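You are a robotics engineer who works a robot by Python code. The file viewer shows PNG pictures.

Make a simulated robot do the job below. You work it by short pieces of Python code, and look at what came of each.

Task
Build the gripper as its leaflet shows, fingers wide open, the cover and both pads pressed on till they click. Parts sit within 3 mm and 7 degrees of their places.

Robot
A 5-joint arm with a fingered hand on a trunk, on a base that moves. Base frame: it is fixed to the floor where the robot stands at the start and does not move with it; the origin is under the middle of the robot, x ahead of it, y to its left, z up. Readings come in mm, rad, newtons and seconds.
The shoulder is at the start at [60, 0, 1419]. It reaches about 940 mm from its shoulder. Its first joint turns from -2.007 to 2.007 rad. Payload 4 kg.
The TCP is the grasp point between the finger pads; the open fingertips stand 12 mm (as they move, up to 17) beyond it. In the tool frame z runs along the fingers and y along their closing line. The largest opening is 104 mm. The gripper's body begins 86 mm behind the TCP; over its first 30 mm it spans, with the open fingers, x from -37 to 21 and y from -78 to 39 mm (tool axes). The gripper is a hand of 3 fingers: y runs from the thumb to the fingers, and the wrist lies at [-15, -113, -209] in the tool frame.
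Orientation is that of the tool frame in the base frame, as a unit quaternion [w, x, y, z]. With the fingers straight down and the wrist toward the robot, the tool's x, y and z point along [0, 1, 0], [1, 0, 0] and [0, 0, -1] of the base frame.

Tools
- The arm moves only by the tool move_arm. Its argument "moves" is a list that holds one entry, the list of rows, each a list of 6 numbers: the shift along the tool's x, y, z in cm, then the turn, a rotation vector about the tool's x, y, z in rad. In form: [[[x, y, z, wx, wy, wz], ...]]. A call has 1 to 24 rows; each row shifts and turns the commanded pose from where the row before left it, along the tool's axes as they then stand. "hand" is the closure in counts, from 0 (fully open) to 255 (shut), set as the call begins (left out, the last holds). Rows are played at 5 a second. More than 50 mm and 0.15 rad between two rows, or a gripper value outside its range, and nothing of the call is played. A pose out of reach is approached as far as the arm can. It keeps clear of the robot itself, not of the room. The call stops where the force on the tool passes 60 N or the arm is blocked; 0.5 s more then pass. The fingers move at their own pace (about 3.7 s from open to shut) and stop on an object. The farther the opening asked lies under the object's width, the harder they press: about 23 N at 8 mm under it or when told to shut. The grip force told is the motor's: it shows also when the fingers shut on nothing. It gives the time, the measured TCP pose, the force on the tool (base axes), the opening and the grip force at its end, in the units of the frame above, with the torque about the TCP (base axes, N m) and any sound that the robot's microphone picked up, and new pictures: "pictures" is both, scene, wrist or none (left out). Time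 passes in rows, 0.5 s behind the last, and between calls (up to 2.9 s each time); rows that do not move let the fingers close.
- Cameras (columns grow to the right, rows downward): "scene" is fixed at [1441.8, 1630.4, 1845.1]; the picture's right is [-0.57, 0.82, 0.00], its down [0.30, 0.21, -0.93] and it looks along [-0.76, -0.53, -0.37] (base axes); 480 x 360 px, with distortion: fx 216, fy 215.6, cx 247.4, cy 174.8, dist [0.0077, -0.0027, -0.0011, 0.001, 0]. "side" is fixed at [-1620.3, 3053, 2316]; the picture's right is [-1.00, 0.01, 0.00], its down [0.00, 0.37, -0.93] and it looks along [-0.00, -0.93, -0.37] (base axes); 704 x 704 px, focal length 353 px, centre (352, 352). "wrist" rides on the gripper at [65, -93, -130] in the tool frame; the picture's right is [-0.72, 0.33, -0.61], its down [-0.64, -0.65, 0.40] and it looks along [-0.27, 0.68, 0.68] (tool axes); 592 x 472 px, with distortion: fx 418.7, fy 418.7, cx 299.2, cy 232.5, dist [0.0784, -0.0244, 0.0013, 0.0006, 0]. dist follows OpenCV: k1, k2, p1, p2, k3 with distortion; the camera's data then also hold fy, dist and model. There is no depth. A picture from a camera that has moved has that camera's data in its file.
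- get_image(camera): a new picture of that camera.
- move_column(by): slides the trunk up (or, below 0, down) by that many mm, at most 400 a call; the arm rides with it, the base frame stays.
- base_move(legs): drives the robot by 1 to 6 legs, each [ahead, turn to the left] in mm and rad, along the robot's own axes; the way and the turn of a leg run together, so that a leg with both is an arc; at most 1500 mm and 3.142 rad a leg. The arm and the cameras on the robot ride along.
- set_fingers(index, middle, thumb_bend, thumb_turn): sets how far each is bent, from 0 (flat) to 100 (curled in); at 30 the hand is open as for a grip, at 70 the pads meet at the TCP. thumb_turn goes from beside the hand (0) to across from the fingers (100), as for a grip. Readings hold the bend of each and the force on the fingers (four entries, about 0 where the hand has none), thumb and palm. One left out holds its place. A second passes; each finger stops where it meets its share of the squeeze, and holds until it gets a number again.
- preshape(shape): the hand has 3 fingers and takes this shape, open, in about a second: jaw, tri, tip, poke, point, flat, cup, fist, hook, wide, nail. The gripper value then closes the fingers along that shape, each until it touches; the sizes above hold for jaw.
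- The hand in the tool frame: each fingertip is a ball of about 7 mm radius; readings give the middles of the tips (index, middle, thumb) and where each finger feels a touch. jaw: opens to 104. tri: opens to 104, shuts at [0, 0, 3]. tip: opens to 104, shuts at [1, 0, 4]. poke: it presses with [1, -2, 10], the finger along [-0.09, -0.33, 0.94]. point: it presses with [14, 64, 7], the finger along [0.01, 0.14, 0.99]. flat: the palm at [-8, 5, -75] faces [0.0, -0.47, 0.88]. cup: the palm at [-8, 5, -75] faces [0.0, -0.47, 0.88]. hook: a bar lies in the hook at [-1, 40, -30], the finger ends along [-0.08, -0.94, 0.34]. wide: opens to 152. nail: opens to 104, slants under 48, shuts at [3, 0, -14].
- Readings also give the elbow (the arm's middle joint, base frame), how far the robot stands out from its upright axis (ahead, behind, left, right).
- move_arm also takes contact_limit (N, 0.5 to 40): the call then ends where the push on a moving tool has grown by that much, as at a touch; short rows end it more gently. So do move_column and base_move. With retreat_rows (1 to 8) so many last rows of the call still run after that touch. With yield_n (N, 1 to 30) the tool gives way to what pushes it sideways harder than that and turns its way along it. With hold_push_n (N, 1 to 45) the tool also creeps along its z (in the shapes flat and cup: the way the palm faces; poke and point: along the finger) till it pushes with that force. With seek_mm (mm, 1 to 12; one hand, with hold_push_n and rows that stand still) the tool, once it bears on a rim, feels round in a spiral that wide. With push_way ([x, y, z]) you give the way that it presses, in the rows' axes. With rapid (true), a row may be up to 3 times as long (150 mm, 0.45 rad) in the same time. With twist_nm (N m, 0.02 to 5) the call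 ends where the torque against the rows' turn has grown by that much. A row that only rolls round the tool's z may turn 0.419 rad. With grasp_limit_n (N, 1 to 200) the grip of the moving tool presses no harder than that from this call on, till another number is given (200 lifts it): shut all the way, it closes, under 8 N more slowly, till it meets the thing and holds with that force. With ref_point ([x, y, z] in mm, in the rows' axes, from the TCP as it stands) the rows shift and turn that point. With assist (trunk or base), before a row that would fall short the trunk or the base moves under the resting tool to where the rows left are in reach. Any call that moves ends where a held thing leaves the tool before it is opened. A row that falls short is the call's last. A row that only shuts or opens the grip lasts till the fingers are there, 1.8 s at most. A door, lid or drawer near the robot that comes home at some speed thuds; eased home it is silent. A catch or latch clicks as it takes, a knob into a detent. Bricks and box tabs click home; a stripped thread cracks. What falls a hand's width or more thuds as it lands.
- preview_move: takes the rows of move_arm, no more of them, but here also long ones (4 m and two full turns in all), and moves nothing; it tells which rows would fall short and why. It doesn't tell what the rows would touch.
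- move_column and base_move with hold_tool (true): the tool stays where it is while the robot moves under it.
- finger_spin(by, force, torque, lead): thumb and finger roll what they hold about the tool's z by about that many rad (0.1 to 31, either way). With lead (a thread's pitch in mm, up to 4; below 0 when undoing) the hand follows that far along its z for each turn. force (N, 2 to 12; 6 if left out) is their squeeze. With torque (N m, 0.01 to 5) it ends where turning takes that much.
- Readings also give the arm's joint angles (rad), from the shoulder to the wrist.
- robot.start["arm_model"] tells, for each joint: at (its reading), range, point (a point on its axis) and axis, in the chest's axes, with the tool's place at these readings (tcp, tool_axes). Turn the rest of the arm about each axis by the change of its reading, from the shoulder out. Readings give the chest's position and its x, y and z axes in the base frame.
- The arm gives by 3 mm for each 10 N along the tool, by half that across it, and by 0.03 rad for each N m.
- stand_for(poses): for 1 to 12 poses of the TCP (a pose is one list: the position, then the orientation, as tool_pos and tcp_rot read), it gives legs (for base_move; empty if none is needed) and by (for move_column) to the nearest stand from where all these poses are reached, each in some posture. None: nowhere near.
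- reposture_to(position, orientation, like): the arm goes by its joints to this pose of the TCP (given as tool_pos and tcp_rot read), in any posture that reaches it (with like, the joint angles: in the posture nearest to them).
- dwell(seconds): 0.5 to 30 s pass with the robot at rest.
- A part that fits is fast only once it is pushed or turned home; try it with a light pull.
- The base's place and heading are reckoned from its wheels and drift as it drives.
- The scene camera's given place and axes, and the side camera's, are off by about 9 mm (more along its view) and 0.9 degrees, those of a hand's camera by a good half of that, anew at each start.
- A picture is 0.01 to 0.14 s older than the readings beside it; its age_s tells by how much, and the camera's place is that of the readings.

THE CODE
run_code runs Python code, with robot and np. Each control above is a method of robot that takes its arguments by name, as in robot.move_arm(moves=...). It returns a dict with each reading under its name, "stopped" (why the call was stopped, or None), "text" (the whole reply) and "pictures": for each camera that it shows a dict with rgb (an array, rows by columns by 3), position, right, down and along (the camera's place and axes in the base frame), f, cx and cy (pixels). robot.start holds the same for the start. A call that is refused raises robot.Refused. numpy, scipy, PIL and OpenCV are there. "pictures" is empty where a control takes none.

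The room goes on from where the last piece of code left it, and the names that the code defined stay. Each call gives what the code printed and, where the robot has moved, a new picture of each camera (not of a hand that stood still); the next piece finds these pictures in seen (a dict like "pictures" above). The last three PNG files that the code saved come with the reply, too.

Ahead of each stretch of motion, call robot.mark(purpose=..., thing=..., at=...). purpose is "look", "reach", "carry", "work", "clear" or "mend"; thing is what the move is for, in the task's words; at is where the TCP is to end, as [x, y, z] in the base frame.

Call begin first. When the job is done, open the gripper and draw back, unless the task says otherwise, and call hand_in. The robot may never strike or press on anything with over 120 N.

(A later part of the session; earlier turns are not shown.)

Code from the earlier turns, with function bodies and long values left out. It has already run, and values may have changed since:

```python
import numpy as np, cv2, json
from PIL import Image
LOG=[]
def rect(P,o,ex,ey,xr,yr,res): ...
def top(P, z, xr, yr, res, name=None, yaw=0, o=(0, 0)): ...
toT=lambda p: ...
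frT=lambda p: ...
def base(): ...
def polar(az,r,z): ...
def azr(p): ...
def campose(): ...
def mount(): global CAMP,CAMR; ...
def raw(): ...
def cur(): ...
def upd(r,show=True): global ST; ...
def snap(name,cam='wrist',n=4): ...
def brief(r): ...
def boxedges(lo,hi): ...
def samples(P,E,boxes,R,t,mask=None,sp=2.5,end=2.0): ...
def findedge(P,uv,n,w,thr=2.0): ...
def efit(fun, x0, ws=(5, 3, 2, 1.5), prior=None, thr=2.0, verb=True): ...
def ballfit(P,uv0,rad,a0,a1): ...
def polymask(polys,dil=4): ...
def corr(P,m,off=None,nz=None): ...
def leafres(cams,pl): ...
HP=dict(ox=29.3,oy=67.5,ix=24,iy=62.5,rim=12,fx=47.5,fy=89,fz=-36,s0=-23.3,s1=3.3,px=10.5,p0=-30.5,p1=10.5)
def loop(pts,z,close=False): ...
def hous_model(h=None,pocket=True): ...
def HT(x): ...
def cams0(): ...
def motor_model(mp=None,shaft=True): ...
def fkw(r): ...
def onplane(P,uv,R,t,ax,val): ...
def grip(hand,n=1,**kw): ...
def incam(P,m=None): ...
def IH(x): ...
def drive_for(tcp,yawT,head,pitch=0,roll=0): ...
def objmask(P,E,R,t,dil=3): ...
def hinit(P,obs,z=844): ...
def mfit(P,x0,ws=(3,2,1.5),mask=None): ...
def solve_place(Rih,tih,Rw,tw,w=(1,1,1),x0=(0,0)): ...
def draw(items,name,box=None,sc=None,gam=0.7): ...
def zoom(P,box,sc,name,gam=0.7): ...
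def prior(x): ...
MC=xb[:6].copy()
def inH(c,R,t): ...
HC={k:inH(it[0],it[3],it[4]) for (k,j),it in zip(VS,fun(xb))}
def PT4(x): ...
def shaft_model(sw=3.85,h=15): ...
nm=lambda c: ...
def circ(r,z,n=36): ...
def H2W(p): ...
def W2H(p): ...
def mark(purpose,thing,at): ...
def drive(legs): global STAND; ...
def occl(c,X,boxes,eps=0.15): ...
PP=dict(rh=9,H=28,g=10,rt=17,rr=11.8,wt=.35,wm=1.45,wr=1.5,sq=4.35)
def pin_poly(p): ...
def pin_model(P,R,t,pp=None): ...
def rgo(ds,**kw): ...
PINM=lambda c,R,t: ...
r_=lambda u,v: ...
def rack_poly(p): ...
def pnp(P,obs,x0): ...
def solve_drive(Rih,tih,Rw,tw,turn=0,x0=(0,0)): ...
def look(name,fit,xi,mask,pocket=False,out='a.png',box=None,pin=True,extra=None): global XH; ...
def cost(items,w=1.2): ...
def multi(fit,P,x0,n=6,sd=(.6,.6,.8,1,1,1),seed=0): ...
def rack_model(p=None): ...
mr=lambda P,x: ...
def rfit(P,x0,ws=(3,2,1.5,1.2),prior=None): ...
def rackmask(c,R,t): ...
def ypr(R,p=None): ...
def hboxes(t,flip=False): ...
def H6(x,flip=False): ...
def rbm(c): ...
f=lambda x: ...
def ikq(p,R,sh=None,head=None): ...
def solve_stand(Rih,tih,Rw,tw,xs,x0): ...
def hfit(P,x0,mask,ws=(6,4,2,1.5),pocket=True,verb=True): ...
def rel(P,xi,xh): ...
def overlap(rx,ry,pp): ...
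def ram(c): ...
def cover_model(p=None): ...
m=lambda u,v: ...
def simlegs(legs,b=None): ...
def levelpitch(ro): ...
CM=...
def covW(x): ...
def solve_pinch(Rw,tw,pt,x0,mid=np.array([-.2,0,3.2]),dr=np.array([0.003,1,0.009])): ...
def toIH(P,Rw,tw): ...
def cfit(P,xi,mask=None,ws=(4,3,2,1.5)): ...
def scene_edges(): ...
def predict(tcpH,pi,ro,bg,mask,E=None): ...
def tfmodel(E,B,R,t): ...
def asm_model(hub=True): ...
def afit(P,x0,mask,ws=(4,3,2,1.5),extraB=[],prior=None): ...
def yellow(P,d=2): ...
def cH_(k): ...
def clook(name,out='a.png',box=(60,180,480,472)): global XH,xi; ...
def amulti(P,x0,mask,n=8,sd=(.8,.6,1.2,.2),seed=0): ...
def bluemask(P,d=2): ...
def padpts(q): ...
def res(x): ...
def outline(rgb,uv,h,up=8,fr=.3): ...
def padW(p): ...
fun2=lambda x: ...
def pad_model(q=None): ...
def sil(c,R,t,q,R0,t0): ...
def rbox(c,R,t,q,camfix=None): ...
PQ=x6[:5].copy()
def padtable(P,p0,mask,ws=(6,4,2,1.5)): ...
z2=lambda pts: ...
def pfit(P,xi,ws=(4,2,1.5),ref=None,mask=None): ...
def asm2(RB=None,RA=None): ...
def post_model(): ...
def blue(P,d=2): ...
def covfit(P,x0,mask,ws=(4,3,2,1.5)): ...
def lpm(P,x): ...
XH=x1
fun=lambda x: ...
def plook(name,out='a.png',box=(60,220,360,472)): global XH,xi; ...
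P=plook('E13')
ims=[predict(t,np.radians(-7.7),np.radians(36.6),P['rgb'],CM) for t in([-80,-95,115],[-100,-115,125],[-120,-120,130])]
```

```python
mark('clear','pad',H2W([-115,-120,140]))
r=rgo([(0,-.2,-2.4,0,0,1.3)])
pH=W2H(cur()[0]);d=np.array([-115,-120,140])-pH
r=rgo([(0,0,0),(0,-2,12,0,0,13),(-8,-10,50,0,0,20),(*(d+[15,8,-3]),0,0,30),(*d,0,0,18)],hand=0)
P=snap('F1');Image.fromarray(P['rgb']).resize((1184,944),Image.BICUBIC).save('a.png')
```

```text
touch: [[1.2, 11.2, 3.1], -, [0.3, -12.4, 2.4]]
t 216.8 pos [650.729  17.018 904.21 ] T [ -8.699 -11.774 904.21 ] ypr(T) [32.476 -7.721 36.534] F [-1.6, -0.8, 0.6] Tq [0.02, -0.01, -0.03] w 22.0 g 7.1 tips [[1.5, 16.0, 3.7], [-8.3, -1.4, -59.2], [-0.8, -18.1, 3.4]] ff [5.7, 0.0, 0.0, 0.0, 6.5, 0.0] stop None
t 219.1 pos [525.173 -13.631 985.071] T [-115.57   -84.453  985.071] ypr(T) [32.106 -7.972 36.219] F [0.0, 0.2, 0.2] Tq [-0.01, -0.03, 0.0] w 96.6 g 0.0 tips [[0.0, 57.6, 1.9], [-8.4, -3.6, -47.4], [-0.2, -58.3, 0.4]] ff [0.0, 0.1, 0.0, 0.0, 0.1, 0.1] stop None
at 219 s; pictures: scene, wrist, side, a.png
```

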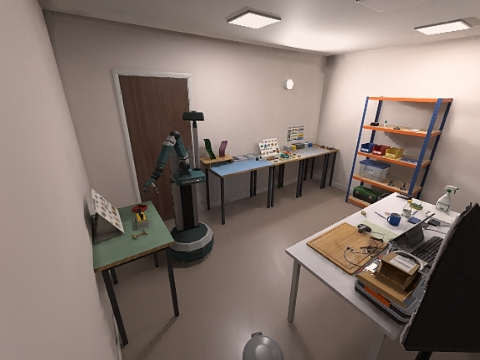

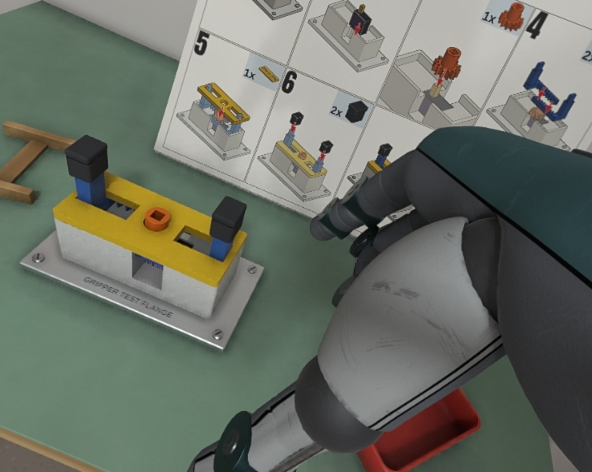

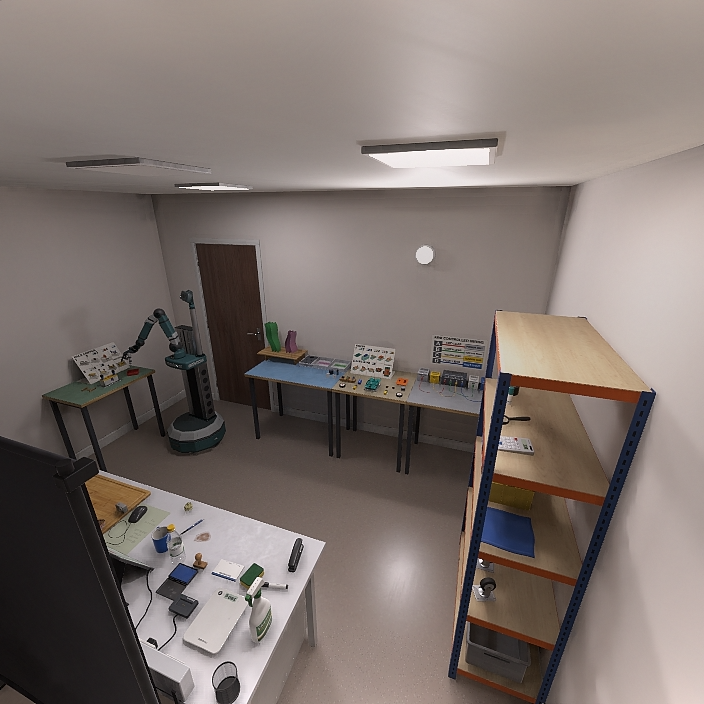

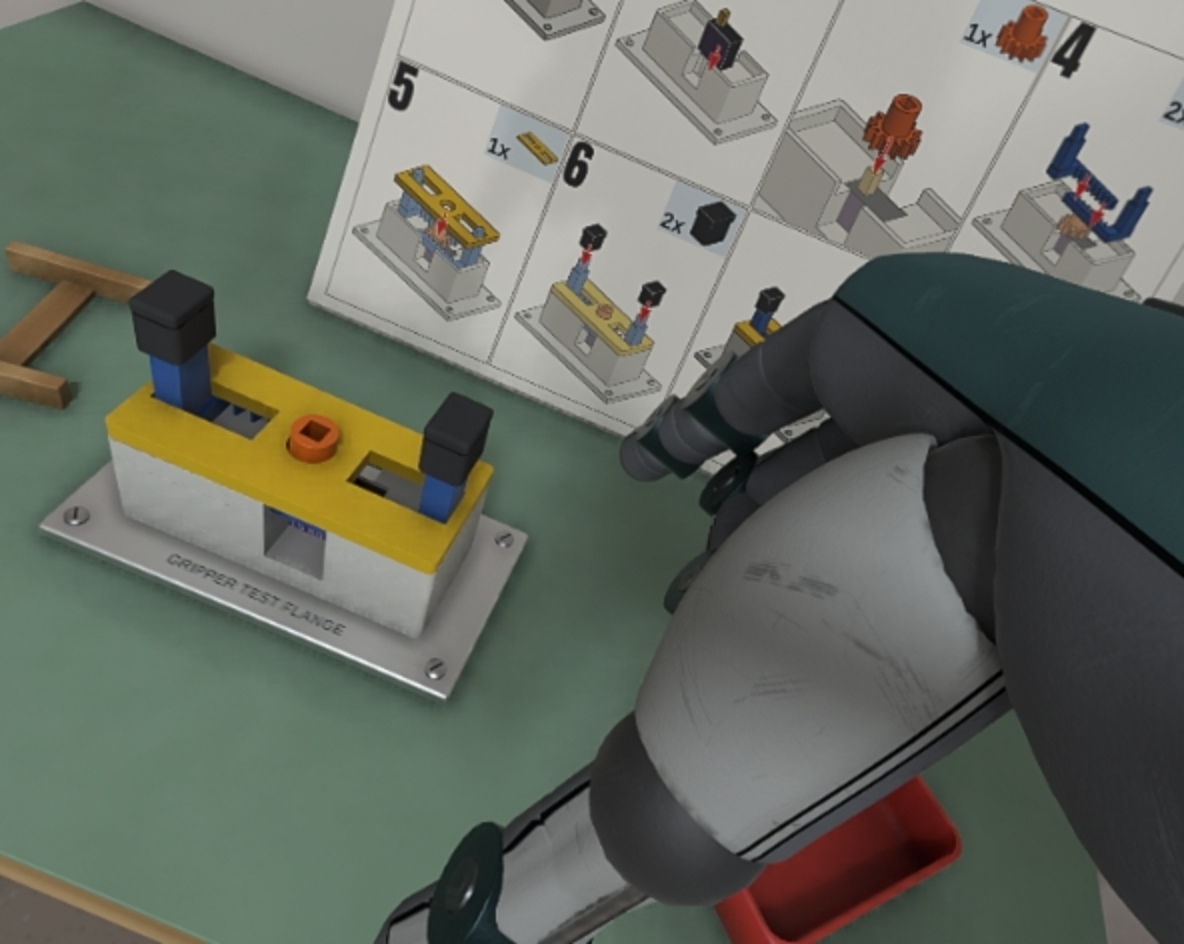

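```python
def padm(P,x):
    Rh,th=HT(x);c=corr(P,MC);return objmask(c,boxedges((-12,46.5,43),(12,64.5,66)),Rh,th)|objmask(c,boxedges((-12,-64.5,43),(12,-46.5,66)),Rh,th)
x1,it2=covfit(P,XH,CM|padm(P,XH),ws=(6,4,3,2,1.5));cF=inH(corr(dict(P,mask=CM),MC),*HT(x1));its=[]
for y in(55.5,-55.5):
    fun=lambda x:[sil(cF,*PT4([x[0],x[1],43.6,x[2]]),PQ,*PT4([0,y,43.6,0]))];x=efit(fun,[0,y,0],ws=(3,2,1.5));its+=fun(x)
    fun=lambda x:[sil(cF,*PT4([0,x[0],x[1],x[2]]),PQ,*PT4([0,y,43.6,0]))];x=efit(fun,[y,43.6,0],ws=(3,2,1.5))
fx,fy,fz,ox,oy=HP['fx'],HP['fy'],HP['fz'],HP['ox'],HP['oy']
Ef=loop([(fx,fy),(-fx,fy),(-fx,-fy),(fx,-fy)],fz,True)+loop([(-ox,oy-3),(-ox,-oy+3)],fz)
fun=lambda x:[(dict(cF,mask=CM|padm(P,x1)|blue(P)),Ef,[((-28.9,-67.7,fz),(28.9,67.7,18.2))],*PT4([x[0],x[1],-.5,x[2]]))];print('housing');x=efit(fun,[0,0,0],ws=(3,2,1.5));its+=fun(x)
sq=PP['sq'];Eh=circ(9.05,0,24)+loop([(-sq,sq),(sq,sq),(sq,-sq),(-sq,-sq)],0,True)
fun=lambda x:[(dict(cc,mask=None),Eh,[],*PT4(x)) for cc in(cF,HC['E13'])];print('hub');x=efit(fun,[0,-.5,27.3,0],ws=(2,1.5));its+=fun(x)[:1]
draw(it2+its,'a.png',box=(10,125,275,360),gam=.6)
Image.fromarray(np.hstack([rect(cc,[0,0,-17],np.array([0,-1,0]),np.array([-1,0,0]),(100,400),(-150,150),2) for cc in(HC['W0'],cF)])).save('b.png')
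print([(l['t'],l['heard']) for l in LOG if l.get('heard')])
```

```text
fit [-13.526  46.661 846.229   5.346] 
 sd [0.196 0.135 0.263 0.064] n 271 rms 0.175
fit [-0.261 55.451  0.219] 
 sd [0.126 0.097 1.025] n 38 rms 0.105
fit [55.664 43.322  0.189] 
 sd [0.11  0.135 1.026] n 38 rms 0.105
fit [  0.261 -56.551  -0.692] 
 sd [0.145 0.088 0.8  ] n 35 rms 0.099
fit [-56.627  43.877  -0.607] 
 sd [0.089 0.157 0.796] n 35 rms 0.101
housing
fit [-0.157 -0.655  0.417] 
 sd [0.046 0.079 0.049] n 209 rms 0.314
hub
fit [-0.155 -0.89  27.08  -2.84 ] 
 sd [0.234 0.14  0.396 1.321] n 85 rms 0.177
a.png (10, 125, 275, 360) 4
[(162.9, 'snap'), (184.6, 'snap'), (207.0, 'snap'), (208.5, 'pop'), (213.6, 'snap')]
at 219 s; pictures: a.png, b.png
```

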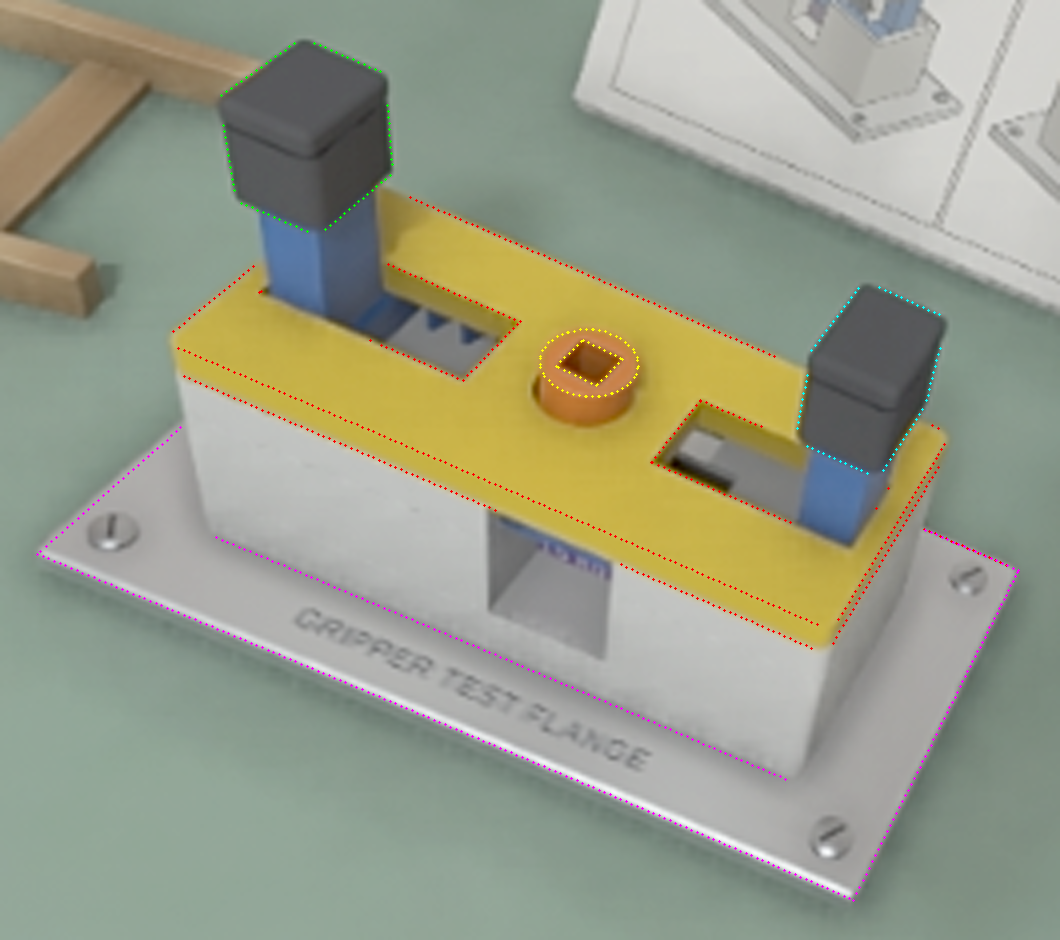

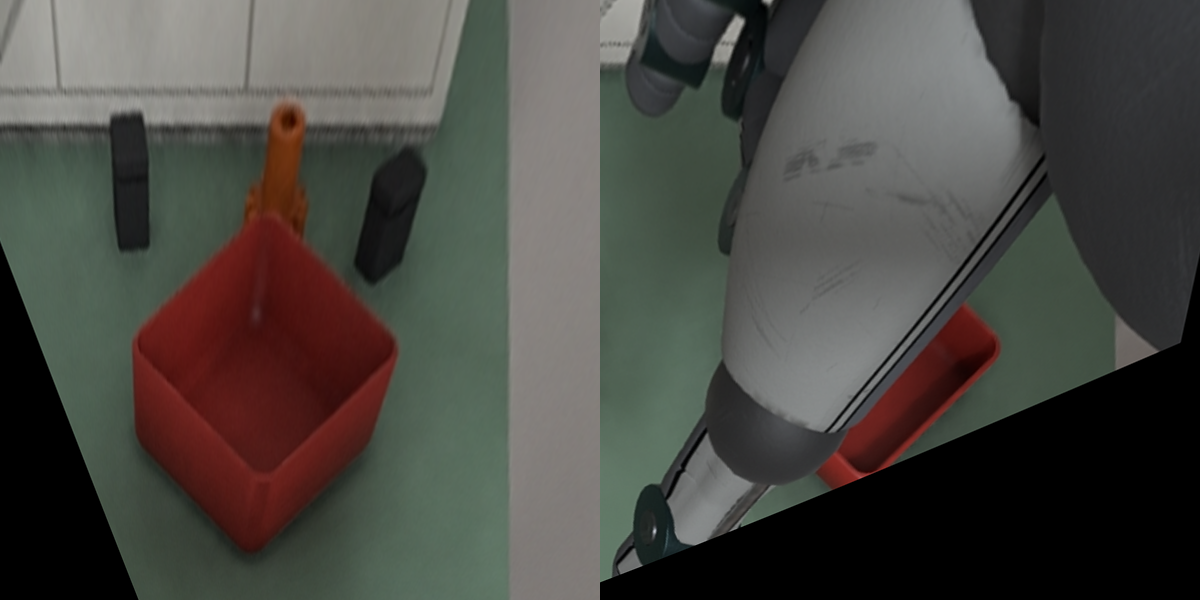

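Request:
hand_in()

```text
Handed in.
```

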